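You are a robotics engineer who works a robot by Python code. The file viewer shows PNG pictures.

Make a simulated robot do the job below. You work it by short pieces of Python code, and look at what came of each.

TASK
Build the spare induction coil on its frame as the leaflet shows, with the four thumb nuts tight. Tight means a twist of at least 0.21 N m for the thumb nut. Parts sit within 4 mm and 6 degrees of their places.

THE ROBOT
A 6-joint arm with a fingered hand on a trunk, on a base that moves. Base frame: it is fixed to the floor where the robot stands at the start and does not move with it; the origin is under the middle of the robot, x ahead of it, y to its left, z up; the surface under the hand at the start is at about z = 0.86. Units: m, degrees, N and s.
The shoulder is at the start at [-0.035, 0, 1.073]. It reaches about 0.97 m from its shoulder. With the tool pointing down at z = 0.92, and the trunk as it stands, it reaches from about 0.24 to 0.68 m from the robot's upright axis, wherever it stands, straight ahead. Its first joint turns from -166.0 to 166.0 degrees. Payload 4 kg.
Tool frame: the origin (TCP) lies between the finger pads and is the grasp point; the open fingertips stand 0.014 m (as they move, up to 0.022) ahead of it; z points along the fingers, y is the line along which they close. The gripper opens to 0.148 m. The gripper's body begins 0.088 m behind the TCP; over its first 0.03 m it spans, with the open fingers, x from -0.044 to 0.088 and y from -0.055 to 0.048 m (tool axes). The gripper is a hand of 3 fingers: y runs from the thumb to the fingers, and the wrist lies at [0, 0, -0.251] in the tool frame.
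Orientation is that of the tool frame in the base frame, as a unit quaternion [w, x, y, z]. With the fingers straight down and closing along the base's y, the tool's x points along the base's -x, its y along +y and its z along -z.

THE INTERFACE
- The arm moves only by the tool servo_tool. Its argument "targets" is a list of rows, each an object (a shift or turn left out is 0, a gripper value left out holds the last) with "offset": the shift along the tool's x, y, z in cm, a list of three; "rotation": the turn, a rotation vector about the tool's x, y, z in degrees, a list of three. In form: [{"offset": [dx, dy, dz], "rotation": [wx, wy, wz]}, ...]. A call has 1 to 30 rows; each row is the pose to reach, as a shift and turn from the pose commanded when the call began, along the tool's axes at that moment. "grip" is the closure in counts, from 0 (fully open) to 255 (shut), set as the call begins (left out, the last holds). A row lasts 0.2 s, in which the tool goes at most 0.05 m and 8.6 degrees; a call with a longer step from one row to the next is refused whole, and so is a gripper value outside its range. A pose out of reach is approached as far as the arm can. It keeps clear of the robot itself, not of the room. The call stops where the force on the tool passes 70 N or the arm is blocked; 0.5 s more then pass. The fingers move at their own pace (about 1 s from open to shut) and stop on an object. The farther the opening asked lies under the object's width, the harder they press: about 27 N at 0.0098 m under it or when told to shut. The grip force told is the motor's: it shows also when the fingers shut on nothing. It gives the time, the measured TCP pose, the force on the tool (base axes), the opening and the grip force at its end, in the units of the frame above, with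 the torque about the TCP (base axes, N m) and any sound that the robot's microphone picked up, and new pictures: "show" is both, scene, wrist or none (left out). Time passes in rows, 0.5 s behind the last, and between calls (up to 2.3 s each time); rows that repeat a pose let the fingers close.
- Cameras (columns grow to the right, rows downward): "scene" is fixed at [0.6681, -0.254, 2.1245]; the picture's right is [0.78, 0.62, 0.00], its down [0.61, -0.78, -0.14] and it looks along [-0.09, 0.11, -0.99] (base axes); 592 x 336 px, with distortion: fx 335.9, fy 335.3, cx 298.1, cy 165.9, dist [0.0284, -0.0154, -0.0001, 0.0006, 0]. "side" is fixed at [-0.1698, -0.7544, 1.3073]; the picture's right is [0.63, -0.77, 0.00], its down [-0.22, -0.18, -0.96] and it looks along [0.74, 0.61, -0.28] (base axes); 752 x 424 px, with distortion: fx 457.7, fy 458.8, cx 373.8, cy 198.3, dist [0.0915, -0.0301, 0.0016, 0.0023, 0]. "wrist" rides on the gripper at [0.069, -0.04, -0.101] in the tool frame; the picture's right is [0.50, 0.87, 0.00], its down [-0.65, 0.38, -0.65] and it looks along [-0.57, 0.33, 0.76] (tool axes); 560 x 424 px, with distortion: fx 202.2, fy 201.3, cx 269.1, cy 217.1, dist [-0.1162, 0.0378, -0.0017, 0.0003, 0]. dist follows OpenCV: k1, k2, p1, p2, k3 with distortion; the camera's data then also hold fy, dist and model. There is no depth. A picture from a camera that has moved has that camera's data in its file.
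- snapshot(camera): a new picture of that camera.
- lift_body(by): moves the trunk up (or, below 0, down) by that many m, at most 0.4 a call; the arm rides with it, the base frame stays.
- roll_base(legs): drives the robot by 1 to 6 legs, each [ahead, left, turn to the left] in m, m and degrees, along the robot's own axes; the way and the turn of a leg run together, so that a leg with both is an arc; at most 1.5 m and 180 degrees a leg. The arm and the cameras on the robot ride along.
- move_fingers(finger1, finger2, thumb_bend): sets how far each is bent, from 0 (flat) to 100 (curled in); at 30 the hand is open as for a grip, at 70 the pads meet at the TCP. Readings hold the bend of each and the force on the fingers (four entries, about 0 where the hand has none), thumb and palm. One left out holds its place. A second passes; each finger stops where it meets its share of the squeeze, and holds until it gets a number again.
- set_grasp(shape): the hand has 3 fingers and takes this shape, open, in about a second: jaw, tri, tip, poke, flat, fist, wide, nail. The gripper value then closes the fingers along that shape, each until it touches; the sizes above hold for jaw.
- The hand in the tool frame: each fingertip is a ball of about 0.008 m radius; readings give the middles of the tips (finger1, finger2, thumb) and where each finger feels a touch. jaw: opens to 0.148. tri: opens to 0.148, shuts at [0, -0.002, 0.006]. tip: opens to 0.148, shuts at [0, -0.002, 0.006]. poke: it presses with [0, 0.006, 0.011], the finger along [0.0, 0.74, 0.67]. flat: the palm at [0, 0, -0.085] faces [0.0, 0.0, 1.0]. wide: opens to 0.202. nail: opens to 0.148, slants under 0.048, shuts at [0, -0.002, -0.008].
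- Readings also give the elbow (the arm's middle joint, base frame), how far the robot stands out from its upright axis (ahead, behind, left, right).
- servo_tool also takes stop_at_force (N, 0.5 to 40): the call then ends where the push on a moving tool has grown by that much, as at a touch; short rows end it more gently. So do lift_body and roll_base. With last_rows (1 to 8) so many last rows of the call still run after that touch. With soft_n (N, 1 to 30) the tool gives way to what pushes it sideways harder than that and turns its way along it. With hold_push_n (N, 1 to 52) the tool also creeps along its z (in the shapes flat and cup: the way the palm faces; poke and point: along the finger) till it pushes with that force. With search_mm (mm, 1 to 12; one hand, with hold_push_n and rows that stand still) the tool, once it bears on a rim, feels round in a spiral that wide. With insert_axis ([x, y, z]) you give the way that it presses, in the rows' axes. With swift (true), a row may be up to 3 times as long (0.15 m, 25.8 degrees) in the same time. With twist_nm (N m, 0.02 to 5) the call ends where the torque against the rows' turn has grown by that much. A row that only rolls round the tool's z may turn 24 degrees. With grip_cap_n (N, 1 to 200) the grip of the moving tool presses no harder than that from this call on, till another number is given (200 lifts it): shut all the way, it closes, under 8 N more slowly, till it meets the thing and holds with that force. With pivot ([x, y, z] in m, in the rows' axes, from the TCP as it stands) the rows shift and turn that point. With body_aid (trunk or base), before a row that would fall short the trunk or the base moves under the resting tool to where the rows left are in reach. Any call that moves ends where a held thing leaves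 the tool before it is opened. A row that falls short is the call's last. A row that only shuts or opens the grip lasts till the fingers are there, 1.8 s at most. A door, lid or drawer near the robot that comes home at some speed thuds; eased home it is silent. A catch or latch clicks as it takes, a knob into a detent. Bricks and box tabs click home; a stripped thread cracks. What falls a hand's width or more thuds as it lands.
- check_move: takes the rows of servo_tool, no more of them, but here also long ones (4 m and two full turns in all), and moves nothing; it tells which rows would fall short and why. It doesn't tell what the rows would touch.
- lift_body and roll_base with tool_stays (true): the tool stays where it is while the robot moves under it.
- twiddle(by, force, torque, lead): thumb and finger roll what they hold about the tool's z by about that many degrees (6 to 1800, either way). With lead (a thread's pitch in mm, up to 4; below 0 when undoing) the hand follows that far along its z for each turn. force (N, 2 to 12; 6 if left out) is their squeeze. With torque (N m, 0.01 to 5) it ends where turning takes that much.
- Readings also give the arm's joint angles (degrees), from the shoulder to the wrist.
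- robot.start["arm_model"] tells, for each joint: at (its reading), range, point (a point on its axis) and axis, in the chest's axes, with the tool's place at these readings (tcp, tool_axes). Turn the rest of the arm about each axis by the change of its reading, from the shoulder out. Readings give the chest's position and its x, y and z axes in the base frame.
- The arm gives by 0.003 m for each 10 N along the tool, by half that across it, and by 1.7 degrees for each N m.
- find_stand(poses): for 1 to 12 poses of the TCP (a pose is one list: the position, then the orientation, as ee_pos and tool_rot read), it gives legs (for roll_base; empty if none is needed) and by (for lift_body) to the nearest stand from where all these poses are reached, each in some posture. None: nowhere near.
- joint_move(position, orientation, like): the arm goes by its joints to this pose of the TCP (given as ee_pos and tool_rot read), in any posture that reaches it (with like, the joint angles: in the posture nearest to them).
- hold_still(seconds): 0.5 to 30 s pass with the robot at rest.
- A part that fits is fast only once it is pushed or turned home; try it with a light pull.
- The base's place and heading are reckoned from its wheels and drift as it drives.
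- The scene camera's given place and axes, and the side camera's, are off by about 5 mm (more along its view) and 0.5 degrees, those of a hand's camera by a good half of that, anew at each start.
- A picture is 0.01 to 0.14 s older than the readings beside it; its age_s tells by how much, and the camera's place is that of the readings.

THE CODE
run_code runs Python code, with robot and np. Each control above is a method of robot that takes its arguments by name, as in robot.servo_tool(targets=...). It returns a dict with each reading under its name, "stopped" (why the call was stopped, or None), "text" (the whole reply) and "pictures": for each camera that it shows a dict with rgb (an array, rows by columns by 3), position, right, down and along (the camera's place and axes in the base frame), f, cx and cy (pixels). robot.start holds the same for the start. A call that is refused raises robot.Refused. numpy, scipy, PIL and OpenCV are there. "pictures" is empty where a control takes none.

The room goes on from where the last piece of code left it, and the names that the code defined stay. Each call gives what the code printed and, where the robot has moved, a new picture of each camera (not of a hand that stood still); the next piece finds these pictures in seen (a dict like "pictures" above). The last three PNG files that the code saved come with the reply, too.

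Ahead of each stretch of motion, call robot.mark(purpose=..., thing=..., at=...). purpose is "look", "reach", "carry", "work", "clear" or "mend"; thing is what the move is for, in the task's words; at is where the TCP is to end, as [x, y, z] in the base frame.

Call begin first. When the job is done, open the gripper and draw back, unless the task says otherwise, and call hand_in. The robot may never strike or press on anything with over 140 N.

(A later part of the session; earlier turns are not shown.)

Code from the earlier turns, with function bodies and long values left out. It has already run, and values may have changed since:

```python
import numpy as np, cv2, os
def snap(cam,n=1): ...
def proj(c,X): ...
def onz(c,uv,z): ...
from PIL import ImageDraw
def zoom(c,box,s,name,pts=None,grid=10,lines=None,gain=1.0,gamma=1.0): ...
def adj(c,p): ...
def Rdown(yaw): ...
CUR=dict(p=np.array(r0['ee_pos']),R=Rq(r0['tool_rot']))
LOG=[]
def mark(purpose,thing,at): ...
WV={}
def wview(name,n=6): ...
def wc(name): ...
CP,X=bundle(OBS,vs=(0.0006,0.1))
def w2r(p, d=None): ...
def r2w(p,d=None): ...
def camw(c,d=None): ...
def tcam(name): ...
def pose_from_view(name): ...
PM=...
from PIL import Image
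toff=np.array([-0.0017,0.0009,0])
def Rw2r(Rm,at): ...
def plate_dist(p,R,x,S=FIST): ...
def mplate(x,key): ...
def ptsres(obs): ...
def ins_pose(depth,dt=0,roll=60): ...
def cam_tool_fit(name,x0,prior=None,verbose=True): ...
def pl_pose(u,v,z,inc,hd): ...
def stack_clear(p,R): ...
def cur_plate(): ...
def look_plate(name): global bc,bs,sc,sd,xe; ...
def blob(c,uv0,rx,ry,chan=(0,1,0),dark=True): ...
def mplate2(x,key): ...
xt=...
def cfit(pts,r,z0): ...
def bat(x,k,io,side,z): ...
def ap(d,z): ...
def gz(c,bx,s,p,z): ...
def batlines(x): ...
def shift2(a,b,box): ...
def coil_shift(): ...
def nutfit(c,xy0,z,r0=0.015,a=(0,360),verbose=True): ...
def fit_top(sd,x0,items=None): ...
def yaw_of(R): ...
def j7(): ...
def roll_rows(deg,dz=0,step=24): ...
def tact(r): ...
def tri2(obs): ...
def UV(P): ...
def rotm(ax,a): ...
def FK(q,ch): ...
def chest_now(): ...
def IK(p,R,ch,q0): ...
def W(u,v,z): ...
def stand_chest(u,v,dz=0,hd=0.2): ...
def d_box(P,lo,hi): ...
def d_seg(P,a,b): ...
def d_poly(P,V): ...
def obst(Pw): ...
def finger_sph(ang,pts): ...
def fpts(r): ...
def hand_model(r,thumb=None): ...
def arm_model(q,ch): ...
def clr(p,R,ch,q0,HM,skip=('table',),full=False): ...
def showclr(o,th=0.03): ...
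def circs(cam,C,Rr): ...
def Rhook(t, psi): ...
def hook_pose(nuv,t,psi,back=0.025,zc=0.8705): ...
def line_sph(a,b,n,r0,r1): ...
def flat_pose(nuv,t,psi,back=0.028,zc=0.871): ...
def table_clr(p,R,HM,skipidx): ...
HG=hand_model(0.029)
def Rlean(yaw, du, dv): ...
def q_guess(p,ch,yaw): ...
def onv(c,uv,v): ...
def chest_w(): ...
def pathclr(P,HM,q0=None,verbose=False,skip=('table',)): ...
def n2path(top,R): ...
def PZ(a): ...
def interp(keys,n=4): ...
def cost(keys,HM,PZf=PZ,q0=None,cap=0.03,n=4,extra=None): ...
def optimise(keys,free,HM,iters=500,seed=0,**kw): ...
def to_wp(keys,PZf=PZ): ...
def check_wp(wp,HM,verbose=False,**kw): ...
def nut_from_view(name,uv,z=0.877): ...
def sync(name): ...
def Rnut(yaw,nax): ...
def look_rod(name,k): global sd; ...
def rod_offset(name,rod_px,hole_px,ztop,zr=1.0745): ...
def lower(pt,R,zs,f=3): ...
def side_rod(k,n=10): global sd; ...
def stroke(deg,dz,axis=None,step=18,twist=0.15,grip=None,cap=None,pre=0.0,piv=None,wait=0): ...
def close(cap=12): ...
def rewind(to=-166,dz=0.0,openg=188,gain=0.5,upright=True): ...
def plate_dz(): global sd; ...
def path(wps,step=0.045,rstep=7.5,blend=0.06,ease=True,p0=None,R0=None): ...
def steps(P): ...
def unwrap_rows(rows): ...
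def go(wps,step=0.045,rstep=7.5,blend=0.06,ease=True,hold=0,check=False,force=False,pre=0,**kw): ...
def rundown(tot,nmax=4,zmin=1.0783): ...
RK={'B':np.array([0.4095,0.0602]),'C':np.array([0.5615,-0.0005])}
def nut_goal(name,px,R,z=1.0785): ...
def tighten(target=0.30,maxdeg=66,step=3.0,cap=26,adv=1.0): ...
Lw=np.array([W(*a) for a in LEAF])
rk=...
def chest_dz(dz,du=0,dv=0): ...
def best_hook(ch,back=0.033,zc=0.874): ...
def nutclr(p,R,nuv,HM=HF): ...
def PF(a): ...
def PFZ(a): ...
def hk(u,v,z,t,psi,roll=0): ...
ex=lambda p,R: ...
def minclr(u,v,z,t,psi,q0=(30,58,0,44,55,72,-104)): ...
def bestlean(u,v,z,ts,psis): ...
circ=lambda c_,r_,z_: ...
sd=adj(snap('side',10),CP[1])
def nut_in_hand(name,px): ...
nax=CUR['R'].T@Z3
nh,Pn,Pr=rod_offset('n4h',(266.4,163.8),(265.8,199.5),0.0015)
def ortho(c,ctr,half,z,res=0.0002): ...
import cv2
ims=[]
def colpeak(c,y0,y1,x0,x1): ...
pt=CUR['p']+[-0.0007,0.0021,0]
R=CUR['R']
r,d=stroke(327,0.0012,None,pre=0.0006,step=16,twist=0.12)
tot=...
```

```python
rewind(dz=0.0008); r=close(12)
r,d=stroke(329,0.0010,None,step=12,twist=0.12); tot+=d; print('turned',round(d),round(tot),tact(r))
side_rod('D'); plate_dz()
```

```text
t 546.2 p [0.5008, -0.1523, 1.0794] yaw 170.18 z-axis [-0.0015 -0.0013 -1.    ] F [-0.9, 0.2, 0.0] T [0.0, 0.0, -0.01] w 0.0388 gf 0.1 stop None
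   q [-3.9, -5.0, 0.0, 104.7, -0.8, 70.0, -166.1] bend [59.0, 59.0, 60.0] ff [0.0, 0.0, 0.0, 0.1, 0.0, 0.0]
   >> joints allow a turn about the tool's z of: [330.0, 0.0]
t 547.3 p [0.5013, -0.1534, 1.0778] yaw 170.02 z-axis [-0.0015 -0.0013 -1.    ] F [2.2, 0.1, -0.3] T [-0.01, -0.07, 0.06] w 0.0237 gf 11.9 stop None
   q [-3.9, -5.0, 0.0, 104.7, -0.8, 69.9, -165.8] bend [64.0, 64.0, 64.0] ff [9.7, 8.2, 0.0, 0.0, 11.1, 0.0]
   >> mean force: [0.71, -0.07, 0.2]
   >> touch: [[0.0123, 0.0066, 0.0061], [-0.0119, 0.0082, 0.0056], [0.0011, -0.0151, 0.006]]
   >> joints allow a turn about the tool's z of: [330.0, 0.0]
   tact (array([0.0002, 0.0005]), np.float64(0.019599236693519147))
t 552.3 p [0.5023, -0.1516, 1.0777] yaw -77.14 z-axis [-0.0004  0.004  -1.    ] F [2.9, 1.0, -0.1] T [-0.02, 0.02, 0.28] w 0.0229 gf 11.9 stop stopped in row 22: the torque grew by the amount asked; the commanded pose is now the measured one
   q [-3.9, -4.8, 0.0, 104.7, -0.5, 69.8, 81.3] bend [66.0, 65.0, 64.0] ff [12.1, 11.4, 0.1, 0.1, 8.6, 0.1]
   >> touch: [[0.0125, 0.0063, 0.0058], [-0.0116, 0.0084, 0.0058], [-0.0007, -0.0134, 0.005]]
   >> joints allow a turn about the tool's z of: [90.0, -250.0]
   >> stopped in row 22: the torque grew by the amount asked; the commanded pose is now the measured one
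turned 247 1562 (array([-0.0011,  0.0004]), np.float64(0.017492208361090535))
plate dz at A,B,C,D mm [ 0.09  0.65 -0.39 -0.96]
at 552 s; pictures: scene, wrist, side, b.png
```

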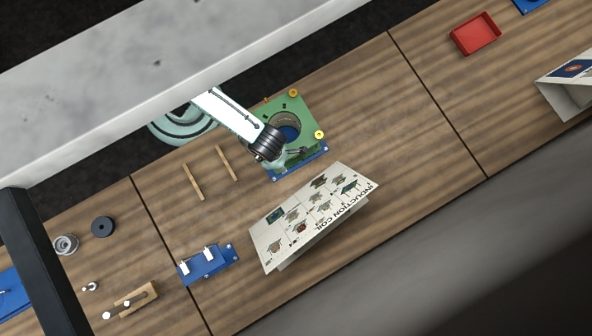

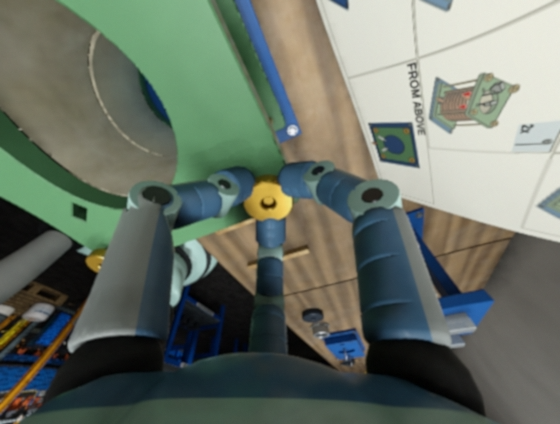

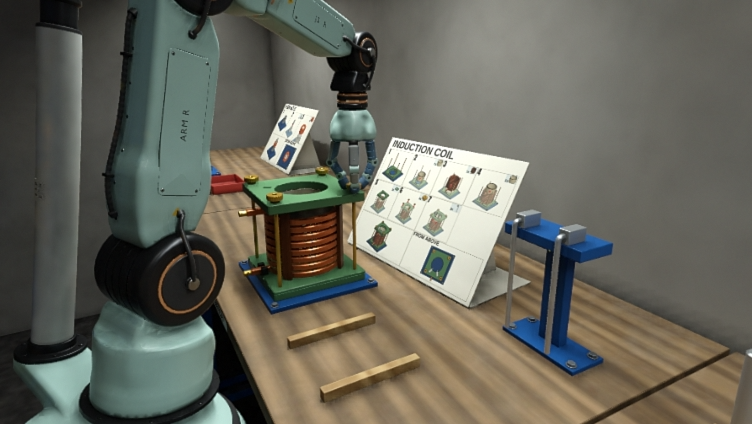

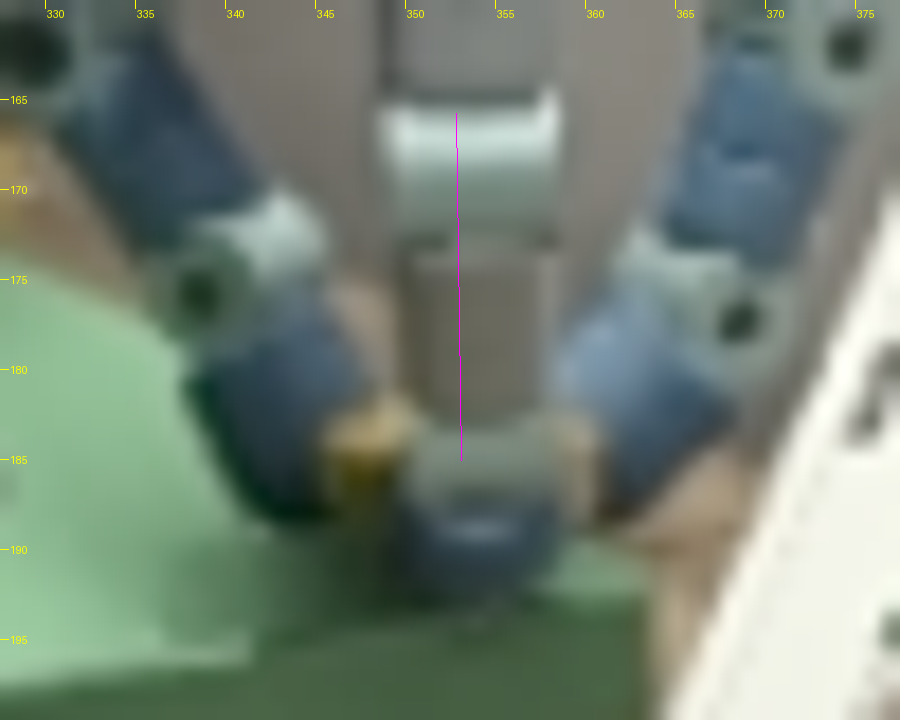

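```python
r,d=tighten(0.36,maxdeg=50,step=2.0,adv=0)
print(r['fingertips'])
c=snap('wrist',6); zoom(c,(190,120,350,280),6,'c.png',grid=10,gamma=0.8)
```

```text
t 557.3 p [0.5046, -0.1517, 1.0776] yaw -103.89 z-axis [ 0.0042  0.0015 -1.    ] F [5.9, 0.2, 0.5] T [0.01, -0.01, 0.33] w 0.0225 gf 25.6 stop stopped in row 16: the torque grew by the amount asked; the commanded pose is now the measured one
   q [-3.9, -4.8, 0.0, 104.7, -0.7, 69.5, 108.0] bend [67.0, 64.0, 65.0] ff [23.2, 28.2, 0.0, 0.0, 19.7, 0.0]
   >> touch: [[0.0098, 0.008, 0.0046], [-0.0135, 0.0079, 0.0047], [-0.0015, -0.0126, 0.0052]]
   >> joints allow a turn about the tool's z of: [60.0, -280.0]
   >> stopped in row 16: the torque grew by the amount asked; the commanded pose is now the measured one
   turned 26.7 torque [0.01, -0.01, 0.33] {}
[[0.0135, 0.0076, 0.0035], [-0.0174, 0.009, 0.0049], [-0.0001, -0.0153, 0.0047]]
at 557 s; pictures: scene, wrist, side, c.png
```

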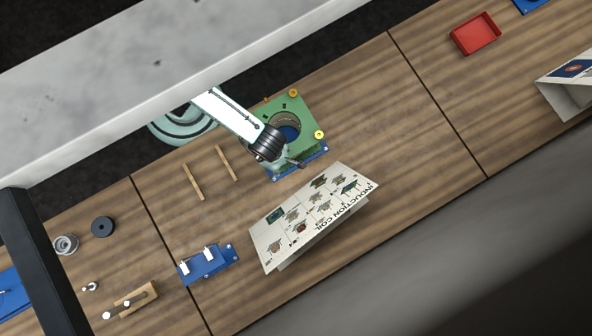

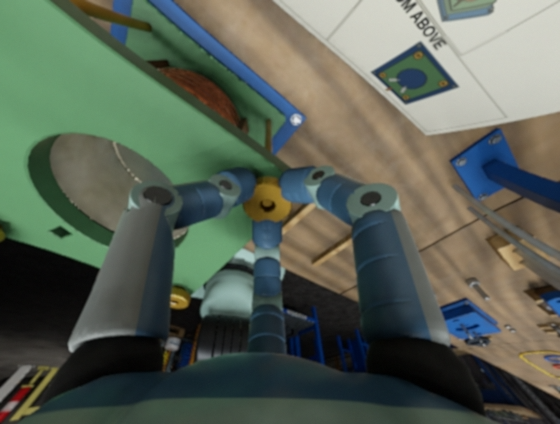

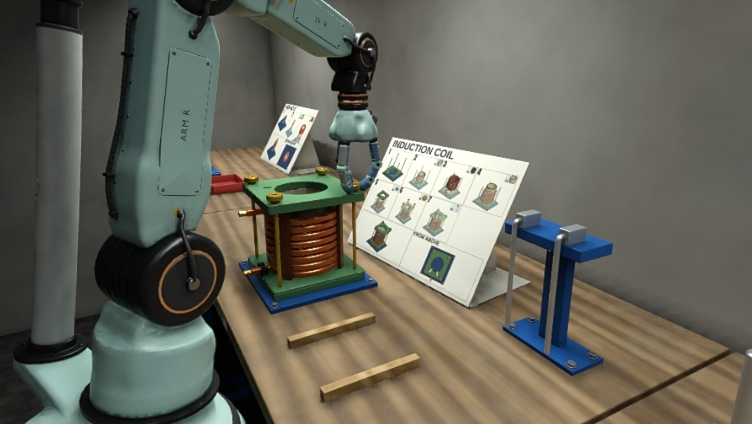

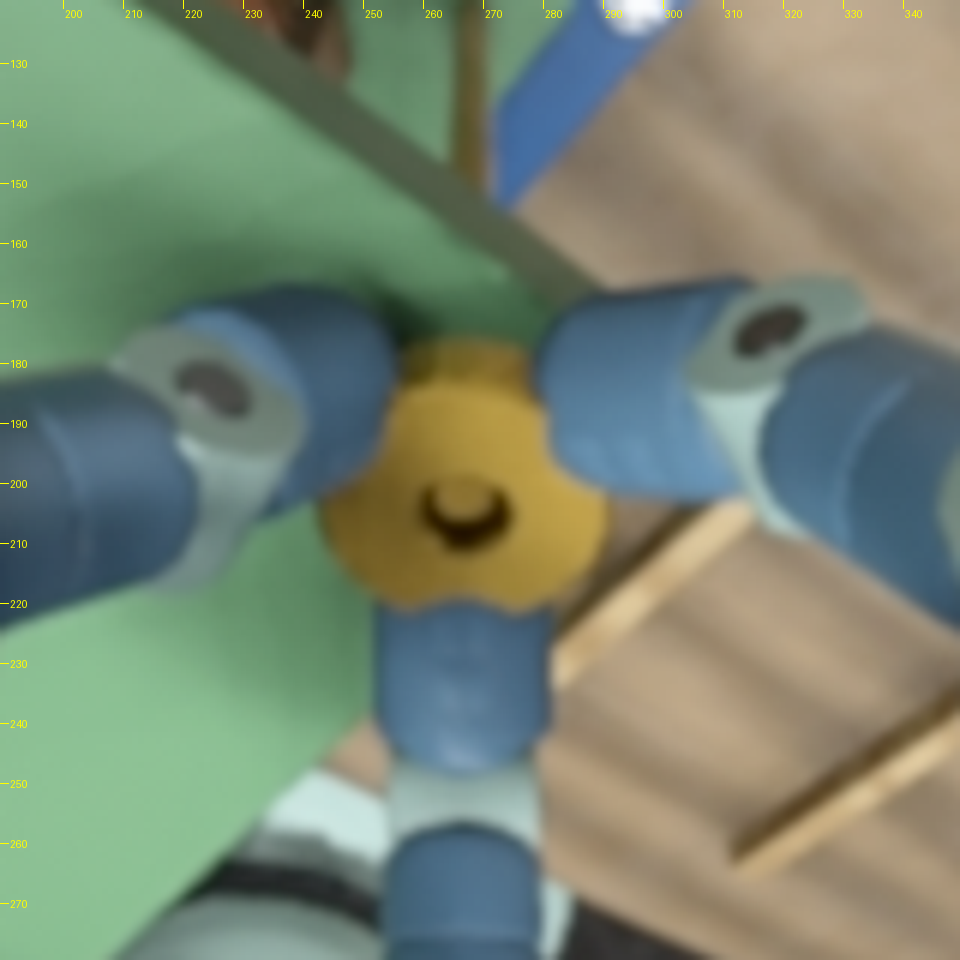

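```python
pC=np.r_[RK['C'],1.0785]; RC=Rdown(-60)
wp=[(CUR['p']+[0,0,0.034],Rdown(-98)),(pC+[0,0,0.034],Rdown(-65)),(pC+[0,0,0.016],RC)]
kw=dict(step=[0.018,0.04,0.012],rstep=8.3,blend=[0.018,0.016])
check_wp(wp,HG,**kw)
mark('reach','second thumb nut',pC)
r=go(wp,pre=1,grip=182,**kw)
wview('C2',8); sync('C2')
c=camw(wc('C2')); zoom(c,(190,100,350,260),6,'c.png',grid=10,gamma=0.8)
plate_dz()
```

```text
rows 9 worst {'h_asm': -0.006} j4 min 82.0 j6 79.0
t 561.2 p [0.5604, -0.0005, 1.094] yaw -60.34 z-axis [-0.0023 -0.0068 -1.    ] F [0.3, -0.1, 0.5] T [0.04, 0.0, 0.0] w 0.0412 gf 0.0 stop None
   q [-23.4, 9.1, 0.0, 84.3, -4.5, 77.3, 84.4] bend [59.0, 59.0, 59.0] ff [0.0, 0.0, 0.0, 0.0, 0.0, 0.0]
   >> joints allow a turn about the tool's z of: [80.0, -250.0]
plate dz at A,B,C,D mm [-0.03  0.36  0.04 -0.35]
at 561 s; pictures: scene, wrist, side, c.png
```

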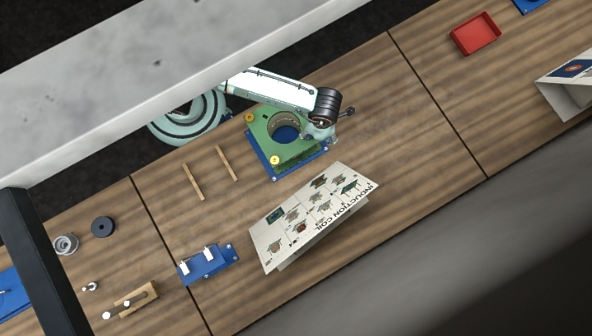

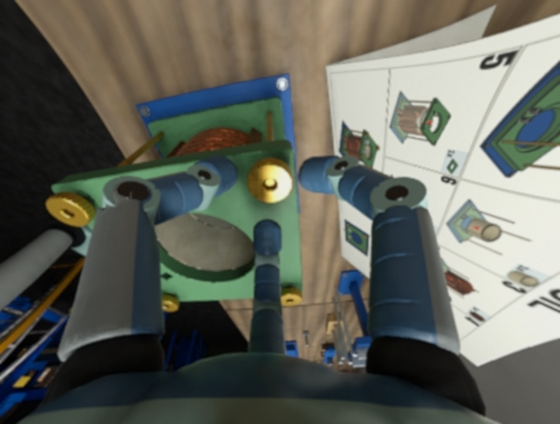

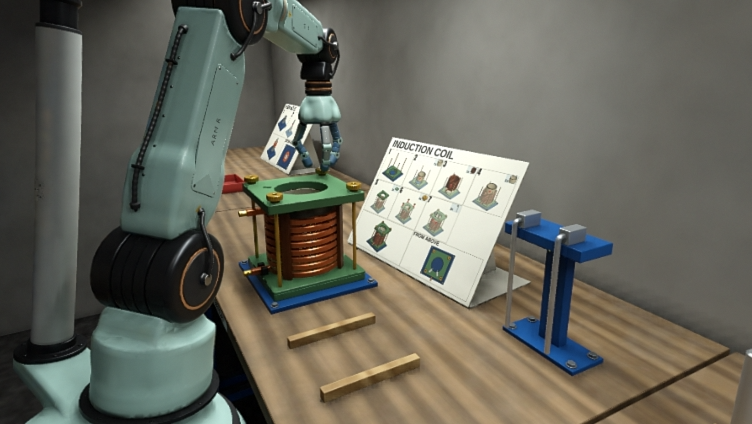

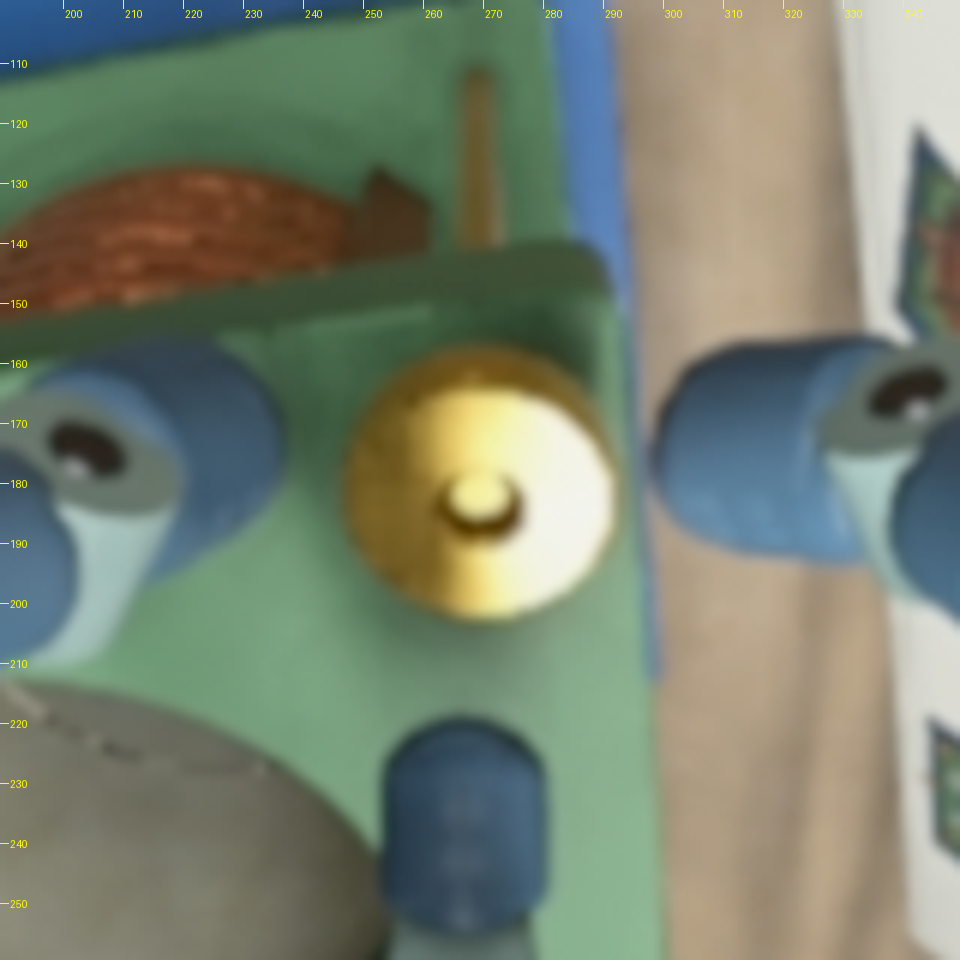

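```python
pg=nut_goal('C2',(269.5,184),RC,z=1.0788)
assert np.linalg.norm((pg-CUR['p'])[:2])<0.007
mark('reach','second thumb nut',pg)
r=go([(pg+[0,0,0.008],RC),(pg,RC)],step=0.01,blend=0.004,stop_at_force=4)
r=close(26)
mark('work','second thumb nut',CUR['p'])
r,d=tighten(0.35,maxdeg=72,step=2.5,adv=0)
```

```text
[ 0.5605 -0.0048  1.077 ] 0.014693321920484193 [ 0.5614 -0.0019  1.0788] [ 0.5591 -0.0015  1.0946]
t 562.3 p [0.5613, -0.0016, 1.0766] yaw -59.87 z-axis [ 0.0009  0.0044 -1.    ] F [0.2, 0.7, 0.1] T [0.01, 0.0, 0.0] w 0.0412 gf 0.1 stop None
   q [-22.9, 9.4, 0.0, 86.4, -4.0, 74.4, 83.7] bend [59.0, 59.0, 59.0] ff [0.0, 0.0, 0.0, 0.0, 0.0, 0.2]
   >> joints allow a turn about the tool's z of: [80.0, -250.0]
t 563.8 p [0.5608, -0.0008, 1.0774] yaw -59.87 z-axis [ 0.0009  0.0044 -1.    ] F [-1.8, 0.6, 0.9] T [-0.02, 0.0, -0.01] w 0.0223 gf 25.7 stop None
   q [-23.0, 9.4, 0.0, 86.6, -3.9, 74.3, 83.7] bend [64.0, 65.0, 64.0] ff [19.8, 18.6, 0.0, 0.1, 21.5, 0.0]
   >> mean force: [-0.91, 0.49, 0.3]
   >> touch: [[0.0128, 0.0077, 0.0062], [-0.0124, 0.0075, 0.0059], [0.0007, -0.0142, 0.0063]]
   >> joints allow a turn about the tool's z of: [80.0, -250.0]
   tact (array([0.001 , 0.0001]), np.float64(0.01930621437427717))
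t 566.4 p [0.5597, -0.0022, 1.0774] yaw -73.56 z-axis [-0.0026  0.0037 -1.    ] F [-3.9, 1.3, 0.1] T [0.05, -0.05, 0.32] w 0.0219 gf 26.2 stop stopped in row 8: the torque grew by the amount asked; the commanded pose is now the measured one
   q [-23.0, 9.3, 0.0, 86.8, -3.9, 74.4, 97.4] bend [63.0, 66.0, 64.0] ff [28.5, 19.8, 0.0, 0.1, 29.7, 0.0]
   >> touch: [[0.0156, 0.0062, 0.0056], [-0.0084, 0.0082, 0.0051], [0.0022, -0.0138, 0.0055]]
   >> joints allow a turn about the tool's z of: [70.0, -270.0]
   >> stopped in row 8: the torque grew by the amount asked; the commanded pose is now the measured one
   turned 13.7 torque [0.05, -0.05, 0.32] {}
at 566 s; pictures: scene, wrist, side
```

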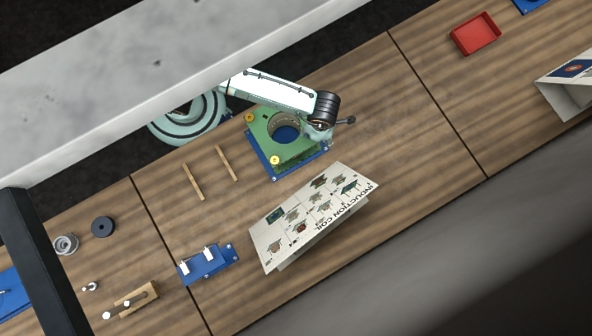

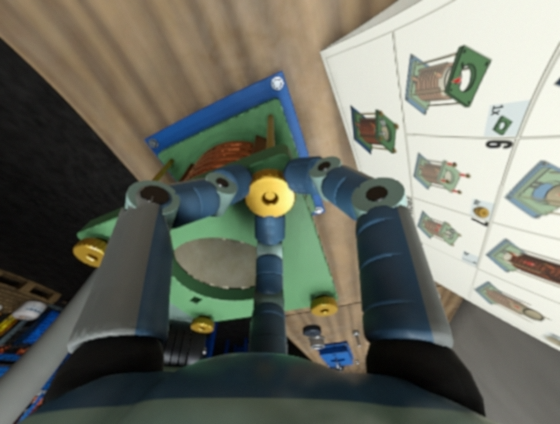

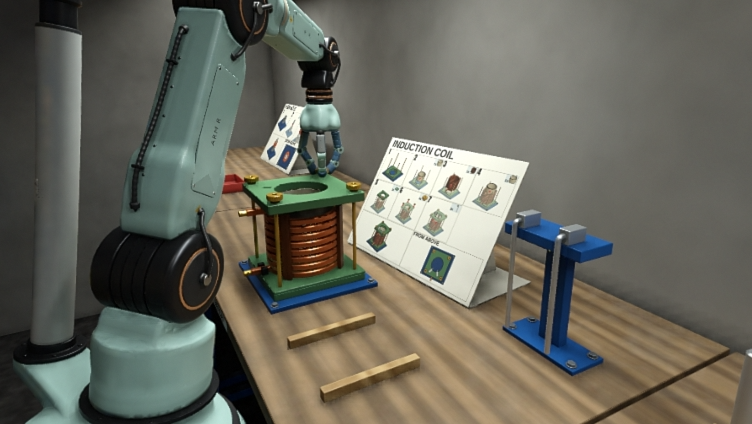

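```python
def leafortho(c,s0,s1,t0,t1,res=0.0003):
    O=Lw[3]; ex_=Lw[0]-Lw[3]; ey_=Lw[2]-Lw[3]; Lx,Ly=np.linalg.norm(ex_),np.linalg.norm(ey_)
    S_,T_=np.meshgrid(np.arange(s0*Lx,s1*Lx,res)/Lx,np.arange(t1*Ly,t0*Ly,-res)/Ly)
    P=O+S_.ravel()[:,None]*ex_+T_.ravel()[:,None]*ey_
    uv=proj(c,P).reshape(*S_.shape,2).astype(np.float32)
    return cv2.remap(c['rgb'],uv[...,0],uv[...,1],cv2.INTER_CUBIC)
wview('C3',16)
sd=adj(snap('side',16),CP[1])
a=leafortho(camw(wc('pr0')),0.4,0.95,0.0,0.66,0.00038); b=leafortho(sd,0.4,0.95,0.0,0.66,0.00038)
Image.fromarray(np.hstack([a,b])).save('a.png')
print(list(WV.keys()))
```

```text
['w1', 'w2', 'w3', 'w4', 'w5', 'w6', 'w7', 'w8', 'w9', 'w10', 'w11', 'w12', 'w13', 'w14', 'w15', 'w16', 'w17', 'w18', 'w19', 'w20', 'w21', 'w22', 'w23', 'w24', 'w25', 'w26', 'w27', 'w28', 'w29', 'w30', 'w31', 'w32', 'w33', 'w34', 'w35', 'pl_hover', 'pl_grip', 'pl_lift', 'pl_lift2', 'pl_over', 'pl_fell', 'fist', 'pre_ins', 'ins', 'ins2', 'ins3', 'ins4', 'ov1', 'ov2', 'ov3', 'rel1', 'top1', 'nudge0', 'nudge1', 'n1a', 'n1b', 'n1c', 'n1d', 'n1e', 'n1f', 'n1g', 's2a', 'n2pre', 'n2a', 'n2c', 'n2e', 'n2f', 'n3h', 'n3g', 'n3c', 'n3d', 'A2', 'pr0', 'n4a', 'n4b', 'n4c', 'n4d', 'n4g', 'n4h', 'n4i', 'n4j', 'n4k', 'C2', 'C3']
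at 566 s; pictures: a.png
```

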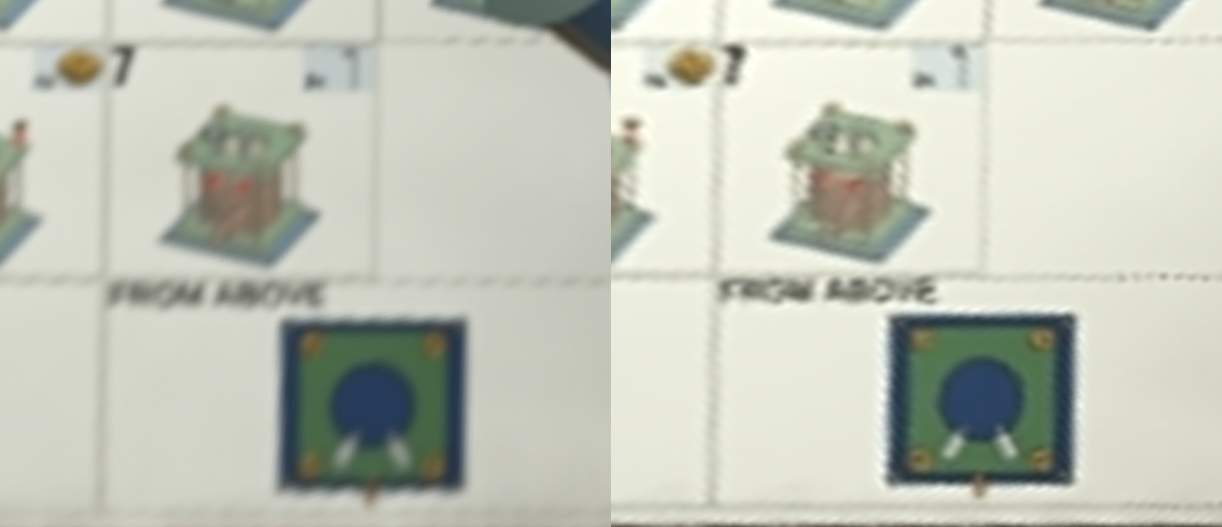

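```python
for l in sorted(LOG,key=lambda l:-l['ee_pos'][2])[:8]: print(l['time'],UV(np.array(l['ee_pos'])),l['elbow'],l['shape'])
print()
for l in LOG:
    if l['shape'] in('jaw','tri') and l['width']<0.03: print(l['time'],l['width'],l['finger_force'],l['finger forces'],l['fingertips'],l.get('touch'))
c=camw(wc('pr0'))
def blocklines(u0,u1,v0,w,z0,z1,ur,zr):
    L=[[W(u0,v0-w/2,z1),W(u1,v0-w/2,z1),W(u1,v0+w/2,z1),W(u0,v0+w/2,z1),W(u0,v0-w/2,z1)],[W(u0,v0+w/2,z1),W(u0,v0+w/2,z0),W(u1,v0+w/2,z0),W(u1,v0+w/2,z1)],[W(u0,v0-w/2,z1),W(u0,v0-w/2,z0),W(u1,v0-w/2,z0),W(u1,v0-w/2,z1)],[W(u0,v0,zr),W(ur,v0,zr),W(ur,v0,0.887)]]
    return [np.array(l) for l in L]
BL=blocklines(0.6516,0.689,-0.2805,0.0175,1.058,1.0815,0.643,1.072)+blocklines(0.6516,0.689,-0.3615,0.0175,1.058,1.0815,0.643,1.072)+[rk]
zoom(c,(40,5,280,175),5,'a.png',grid=10,gamma=0.8,lines=[proj(c,l) for l in BL])
zoom(sd,(495,195,625,365),6,'b.png',grid=10,gamma=0.8,lines=[proj(sd,l) for l in BL])
```

```text
20.1 [0.435  0.1211 1.2497] [0.1066, -0.0096, 1.5175] jaw
40.3 [0.5312 0.3224 1.2388] [0.3162, 0.3048, 1.4175] jaw
36.2 [0.5312 0.3224 1.2387] [0.3185, 0.3034, 1.4177] wide
2.0 [0.4239 0.0933 1.1923] [0.0902, -0.0121, 1.4256] jaw
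18.5 [0.4381 0.1202 1.1666] [0.1061, -0.01, 1.4241] jaw
322.9 [0.3763 0.0296 1.1659] [0.3371, 0.2347, 1.4088] tip
327.3 [ 0.3834 -0.4715  1.1646] [0.1585, -0.231, 1.4094] tip
482.4 [ 0.691  -0.2142  1.1421] [0.2599, -0.2494, 1.3716] flat

48.1 0.0185 11.7 [7.9, 8.7, 0.0, 0.1, 11.7, 0.0] [[0.01, 0.0099, 0.0046], [-0.0065, 0.0091, 0.0013], [0.0004, -0.0151, 0.0054]] [[0.0112, 0.0054, 0.0129], [-0.0055, 0.005, 0.0107], [0.0003, -0.0107, 0.0032]]
50.5 0.0175 15.7 [12.3, 13.1, 0.0, 0.0, 16.1, 0.0] [[0.0067, 0.0075, 0.002], [-0.0049, 0.0083, 0.0005], [0.0001, -0.0132, 0.0041]] [[0.0042, 0.0049, 0.0023], [-0.0017, 0.0048, 0.0014], [0.0005, -0.0094, 0.0043]]
53.5 0.0166 22.1 [0.0, 0.1, 0.0, 0.0, 17.7, 0.1] [[0.0061, 0.0084, 0.0021], [-0.0046, 0.0075, 0.001], [-0.0002, -0.0143, 0.0047]] [None, None, [0.0003, -0.0102, 0.0049]]
54.6 0.0166 22.2 [0.0, 20.7, 0.0, 0.0, 19.3, 0.0] [[0.0061, 0.0084, 0.0021], [-0.005, 0.0079, 0.0009], [0.0012, -0.0128, 0.0051]] [None, [-0.0016, 0.0055, 0.001], [0.0002, -0.0091, 0.0051]]
120.7 0.0048 0.1 [0.0, 0.1, 0.0, 0.1, 0.1, 0.0] [[0.0122, 0.0079, 0.0052], [-0.0143, 0.0093, 0.006], [-0.0002, -0.0093, 0.0054]] None
at 566 s; pictures: a.png, b.png
```

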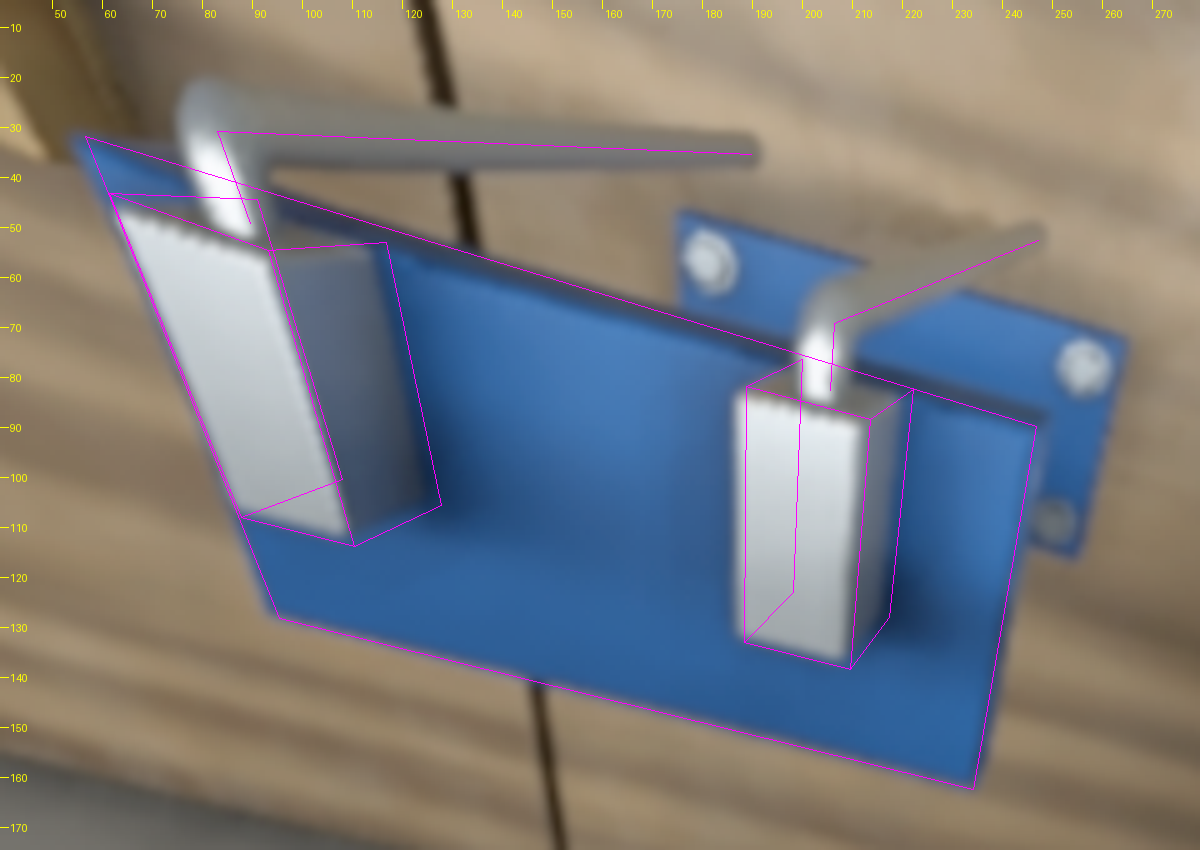

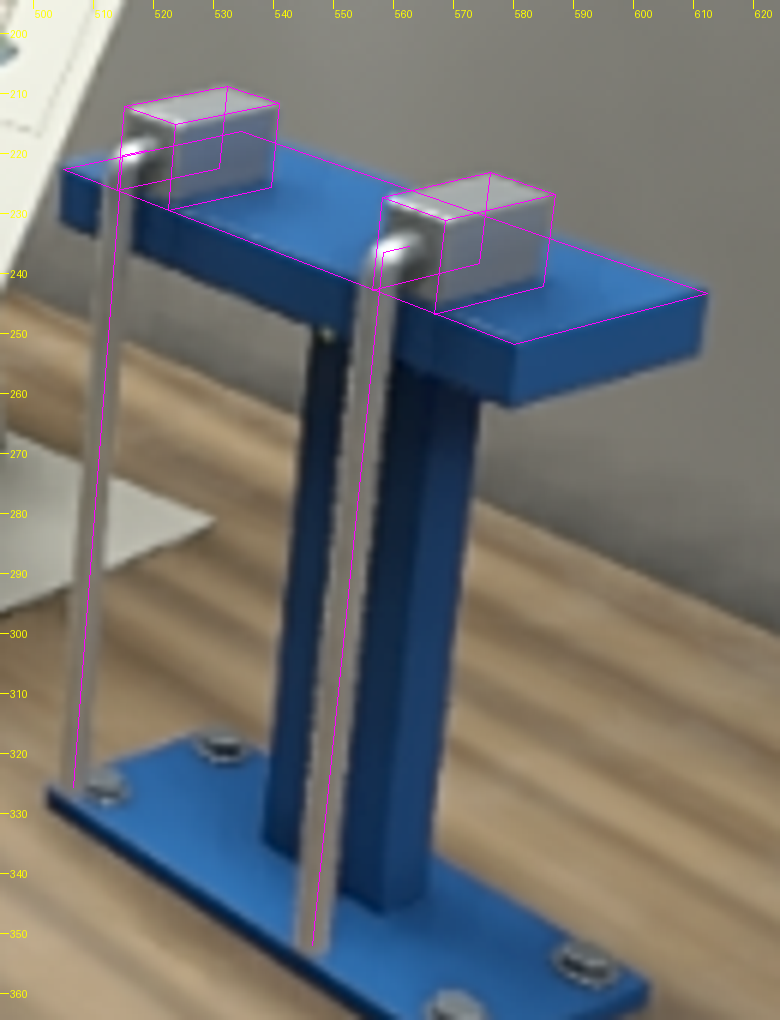

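```python
print(PM.keys(), xt)
BO=np.array([0.003,-0.008])   # where the block's centre is to lie in the tool frame
def probe_goal(uc,vc,ztop,hd=0.0):
    P=W(uc,vc,ztop); R=Rw2r(Rdown(-111.5+hd),P)
    return w2r(P.copy())-R@(np.array([BO[0],BO[1],-0.0025])-toff),R
pg,RP=probe_goal(0.6703,-0.2805,1.0815); print(pg)
wp=[(CUR['p']+[0,0,0.04],Rdown(-76)),(w2r(W(0.60,-0.10,1.135)),Rdown(-98)),(pg+[0,0,0.05],RP),(pg+[0,0,0.028],RP)]
kw=dict(step=[0.018,0.045,0.045,0.016],rstep=8,blend=[0.02,0.06,0.02])
check_wp(wp,HG,**kw)
mark('reach','first probe',pg)
r=go(wp,pre=1,grip=180,**kw)
wview('p1a',12); sync('p1a')
c=camw(wc('p1a'))
zoom(c,(170,90,370,290),5,'c.png',grid=10,gamma=0.8,lines=[proj(c,l) for l in BL[:4]+BL[8:]])
```

```text
dict_keys(['hA', 'hB', 'hC', 'hD', 'sA', 'sB']) [  0.4495  -0.0474   1.0611 -21.362    0.2225  -0.0581   0.1002   0.0557]
[ 0.5145 -0.5087  1.079 ]
rows 16 worst {'h_rack': 0.035, 'h_asm': -0.006, 'h_probe0': 0.014} j4 min 71.0 j6 85.0
t 570.9 p [0.509, -0.5066, 1.1079] yaw -112.15 z-axis [-0.0023 -0.0016 -1.    ] F [0.5, 0.5, 0.0] T [0.01, -0.05, 0.02] w 0.0441 gf 0.0 stop None
   q [42.9, 15.7, 0.0, 74.8, 7.0, 81.9, 68.8] bend [58.0, 58.0, 58.0] ff [0.1, 0.0, 0.0, 0.1, 0.1, 0.1]
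   >> joints allow a turn about the tool's z of: [100.0, -240.0]
at 571 s; pictures: scene, wrist, side, c.png
```

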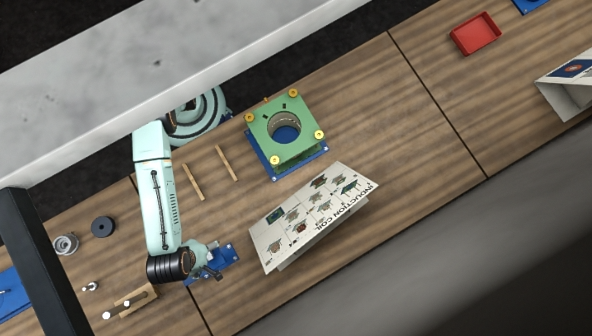

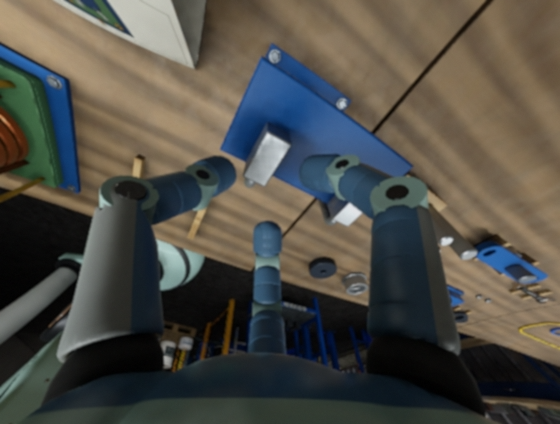

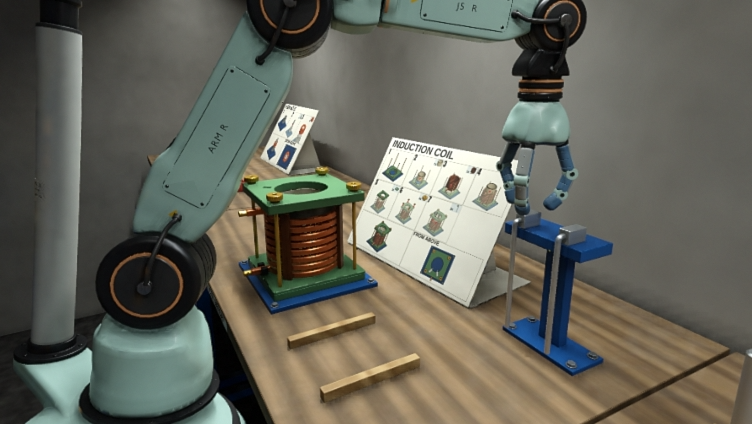

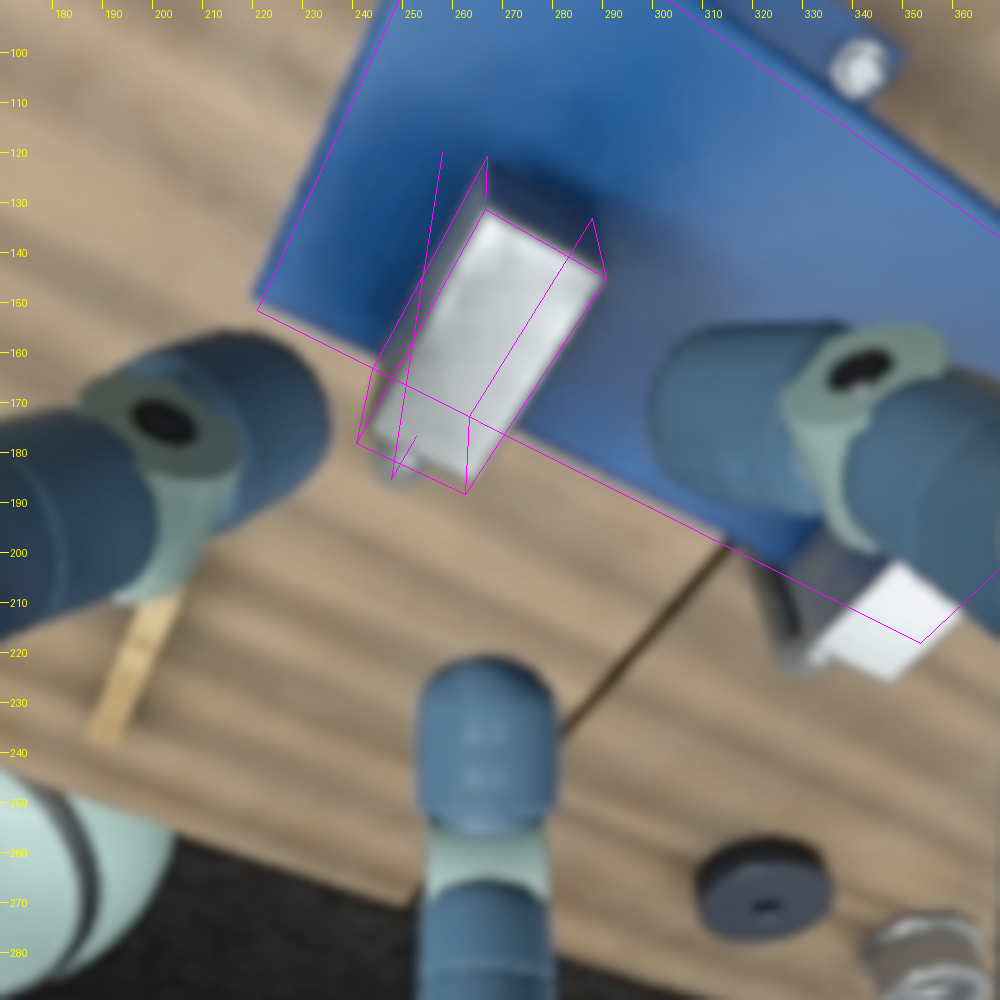

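```python
from scipy.optimize import least_squares
c0=camw(wc('pr0')); c1=camw(wc('p1a'))
zoom(c0,(175,55,235,145),10,'a.png',grid=5,gamma=0.9); zoom(c1,(230,112,300,196),11,'b.png',grid=5,gamma=0.9)
def bcorn(x):  # u,v,z,heading,L,w : front-, front+, back+, back-
    a=np.radians(x[3]); e=np.array([np.cos(a),np.sin(a)]); f=np.array([-e[1],e[0]])
    return np.array([W(*(x[:2]+s*x[4]/2*e+t*x[5]/2*f),x[2]) for s,t in((-1,-1),(-1,1),(1,1),(1,-1))])
o0=np.array([(187.0,83.9),(211.5,89.5),(209.1,137.1),(187.5,131.9)]); o1=np.array([(263.1,185.5),(243.3,176.1),(266.9,131.9),(289.9,144.9)])
res=least_squares(lambda x: np.r_[(proj(c0,bcorn(x))-o0).ravel(),(proj(c1,bcorn(x))-o1).ravel()],[0.67,-0.28,1.0815,0,0.0375,0.0175],x_scale=[.001,.001,.001,1,.001,.001]); print(res.x,np.round(res.fun,1))
for z in (1.080,1.0815,1.083):
    r1=least_squares(lambda x:(proj(c1,bcorn(np.r_[x[:2],z,x[2:]]))-o1).ravel(),[0.67,-0.28,0,0.0375,0.0175],x_scale=[.001,.001,1,.001,.001]); print(z,r1.x,np.round(r1.fun,1))
```

```text
[ 0.6709 -0.2812  1.0804  0.8264  0.0353  0.0169] [ 1.4  0.   0.7  0.3  0.1 -0.1  1.1  0.2  1.5  0.9  0.1  0.6  0.3  0.4  0.7  0.3]
1.08 [ 0.6708 -0.2807  0.2192  0.0353  0.0164] [ 0.3  0.1 -0.3 -0.1  0.3  0.2 -0.2 -0.2]
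1.0815 [ 0.6714 -0.2804  0.2192  0.0348  0.0162] [ 0.3  0.1 -0.3 -0.1  0.3  0.2 -0.2 -0.2]
1.083 [ 0.6721 -0.2801  0.2192  0.0344  0.016 ] [ 0.3  0.1 -0.3 -0.1  0.3  0.2 -0.2 -0.2]
at 571 s; pictures: a.png, b.png
```

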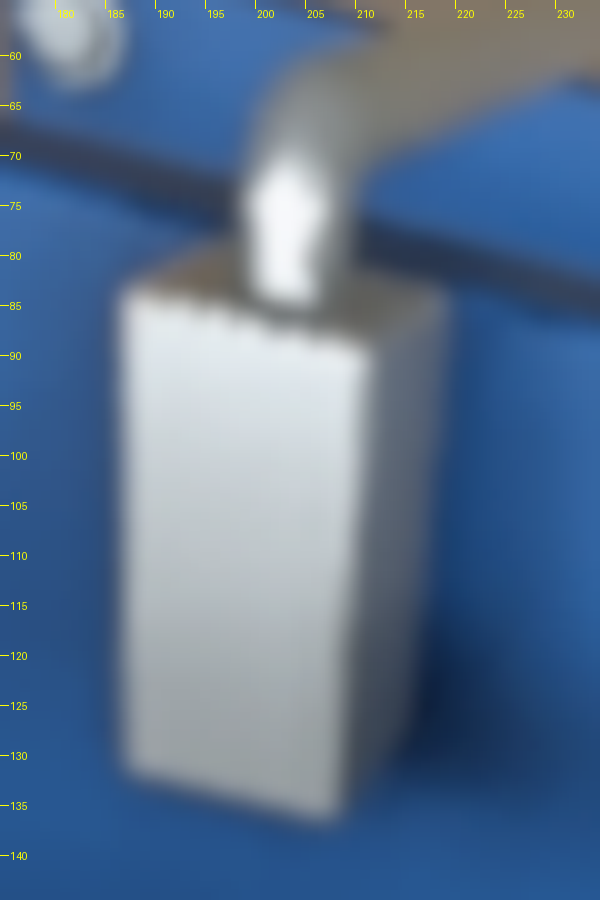

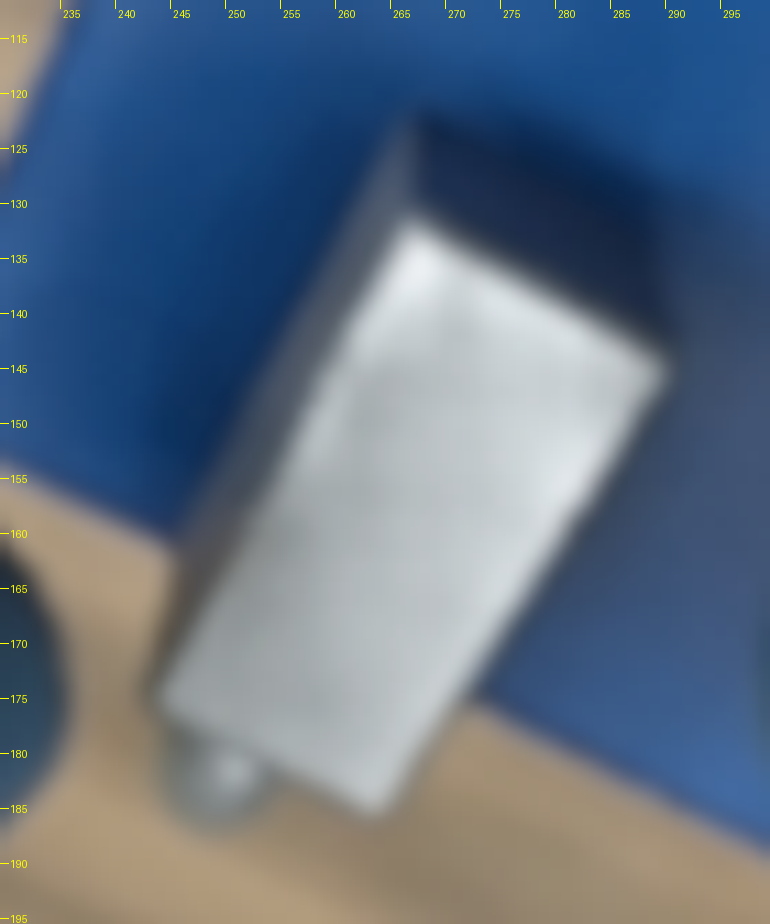

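```python
BO=np.array([0.001,-0.0082])
pg,RP=probe_goal(0.671,-0.2807,1.0807,0.3); print(pg,CUR['p'])
mark('reach','first probe',pg)
r=go([(pg+[0,0,0.02],RP),(pg,RP)],step=0.008,blend=0.004,stop_at_force=4)
wview('p1b',8); sync('p1b')
c=camw(wc('p1b')); zoom(c,(190,110,350,270),6,'c.png',grid=10,gamma=0.9)
print(r['fingertips'])
```

```text
[ 0.5169 -0.5101  1.0782] [ 0.5078 -0.5056  1.1077]
t 572.9 p [0.5157, -0.5124, 1.0777] yaw -111.79 z-axis [ 0.0051  0.0051 -1.    ] F [-0.2, -0.2, -0.7] T [0.01, 0.0, 0.01] w 0.0441 gf 0.1 stop None
   q [42.6, 17.4, 0.0, 77.2, 7.6, 77.8, 68.1] bend [58.0, 58.0, 58.0] ff [0.1, 0.0, 0.0, 0.0, 0.0, 0.0]
   >> joints allow a turn about the tool's z of: [100.0, -240.0]
[[0.0261, 0.0151, 0.0057], [-0.0257, 0.0143, 0.0047], [0.0, -0.0299, 0.0062]]
at 573 s; pictures: scene, wrist, side, c.png
```

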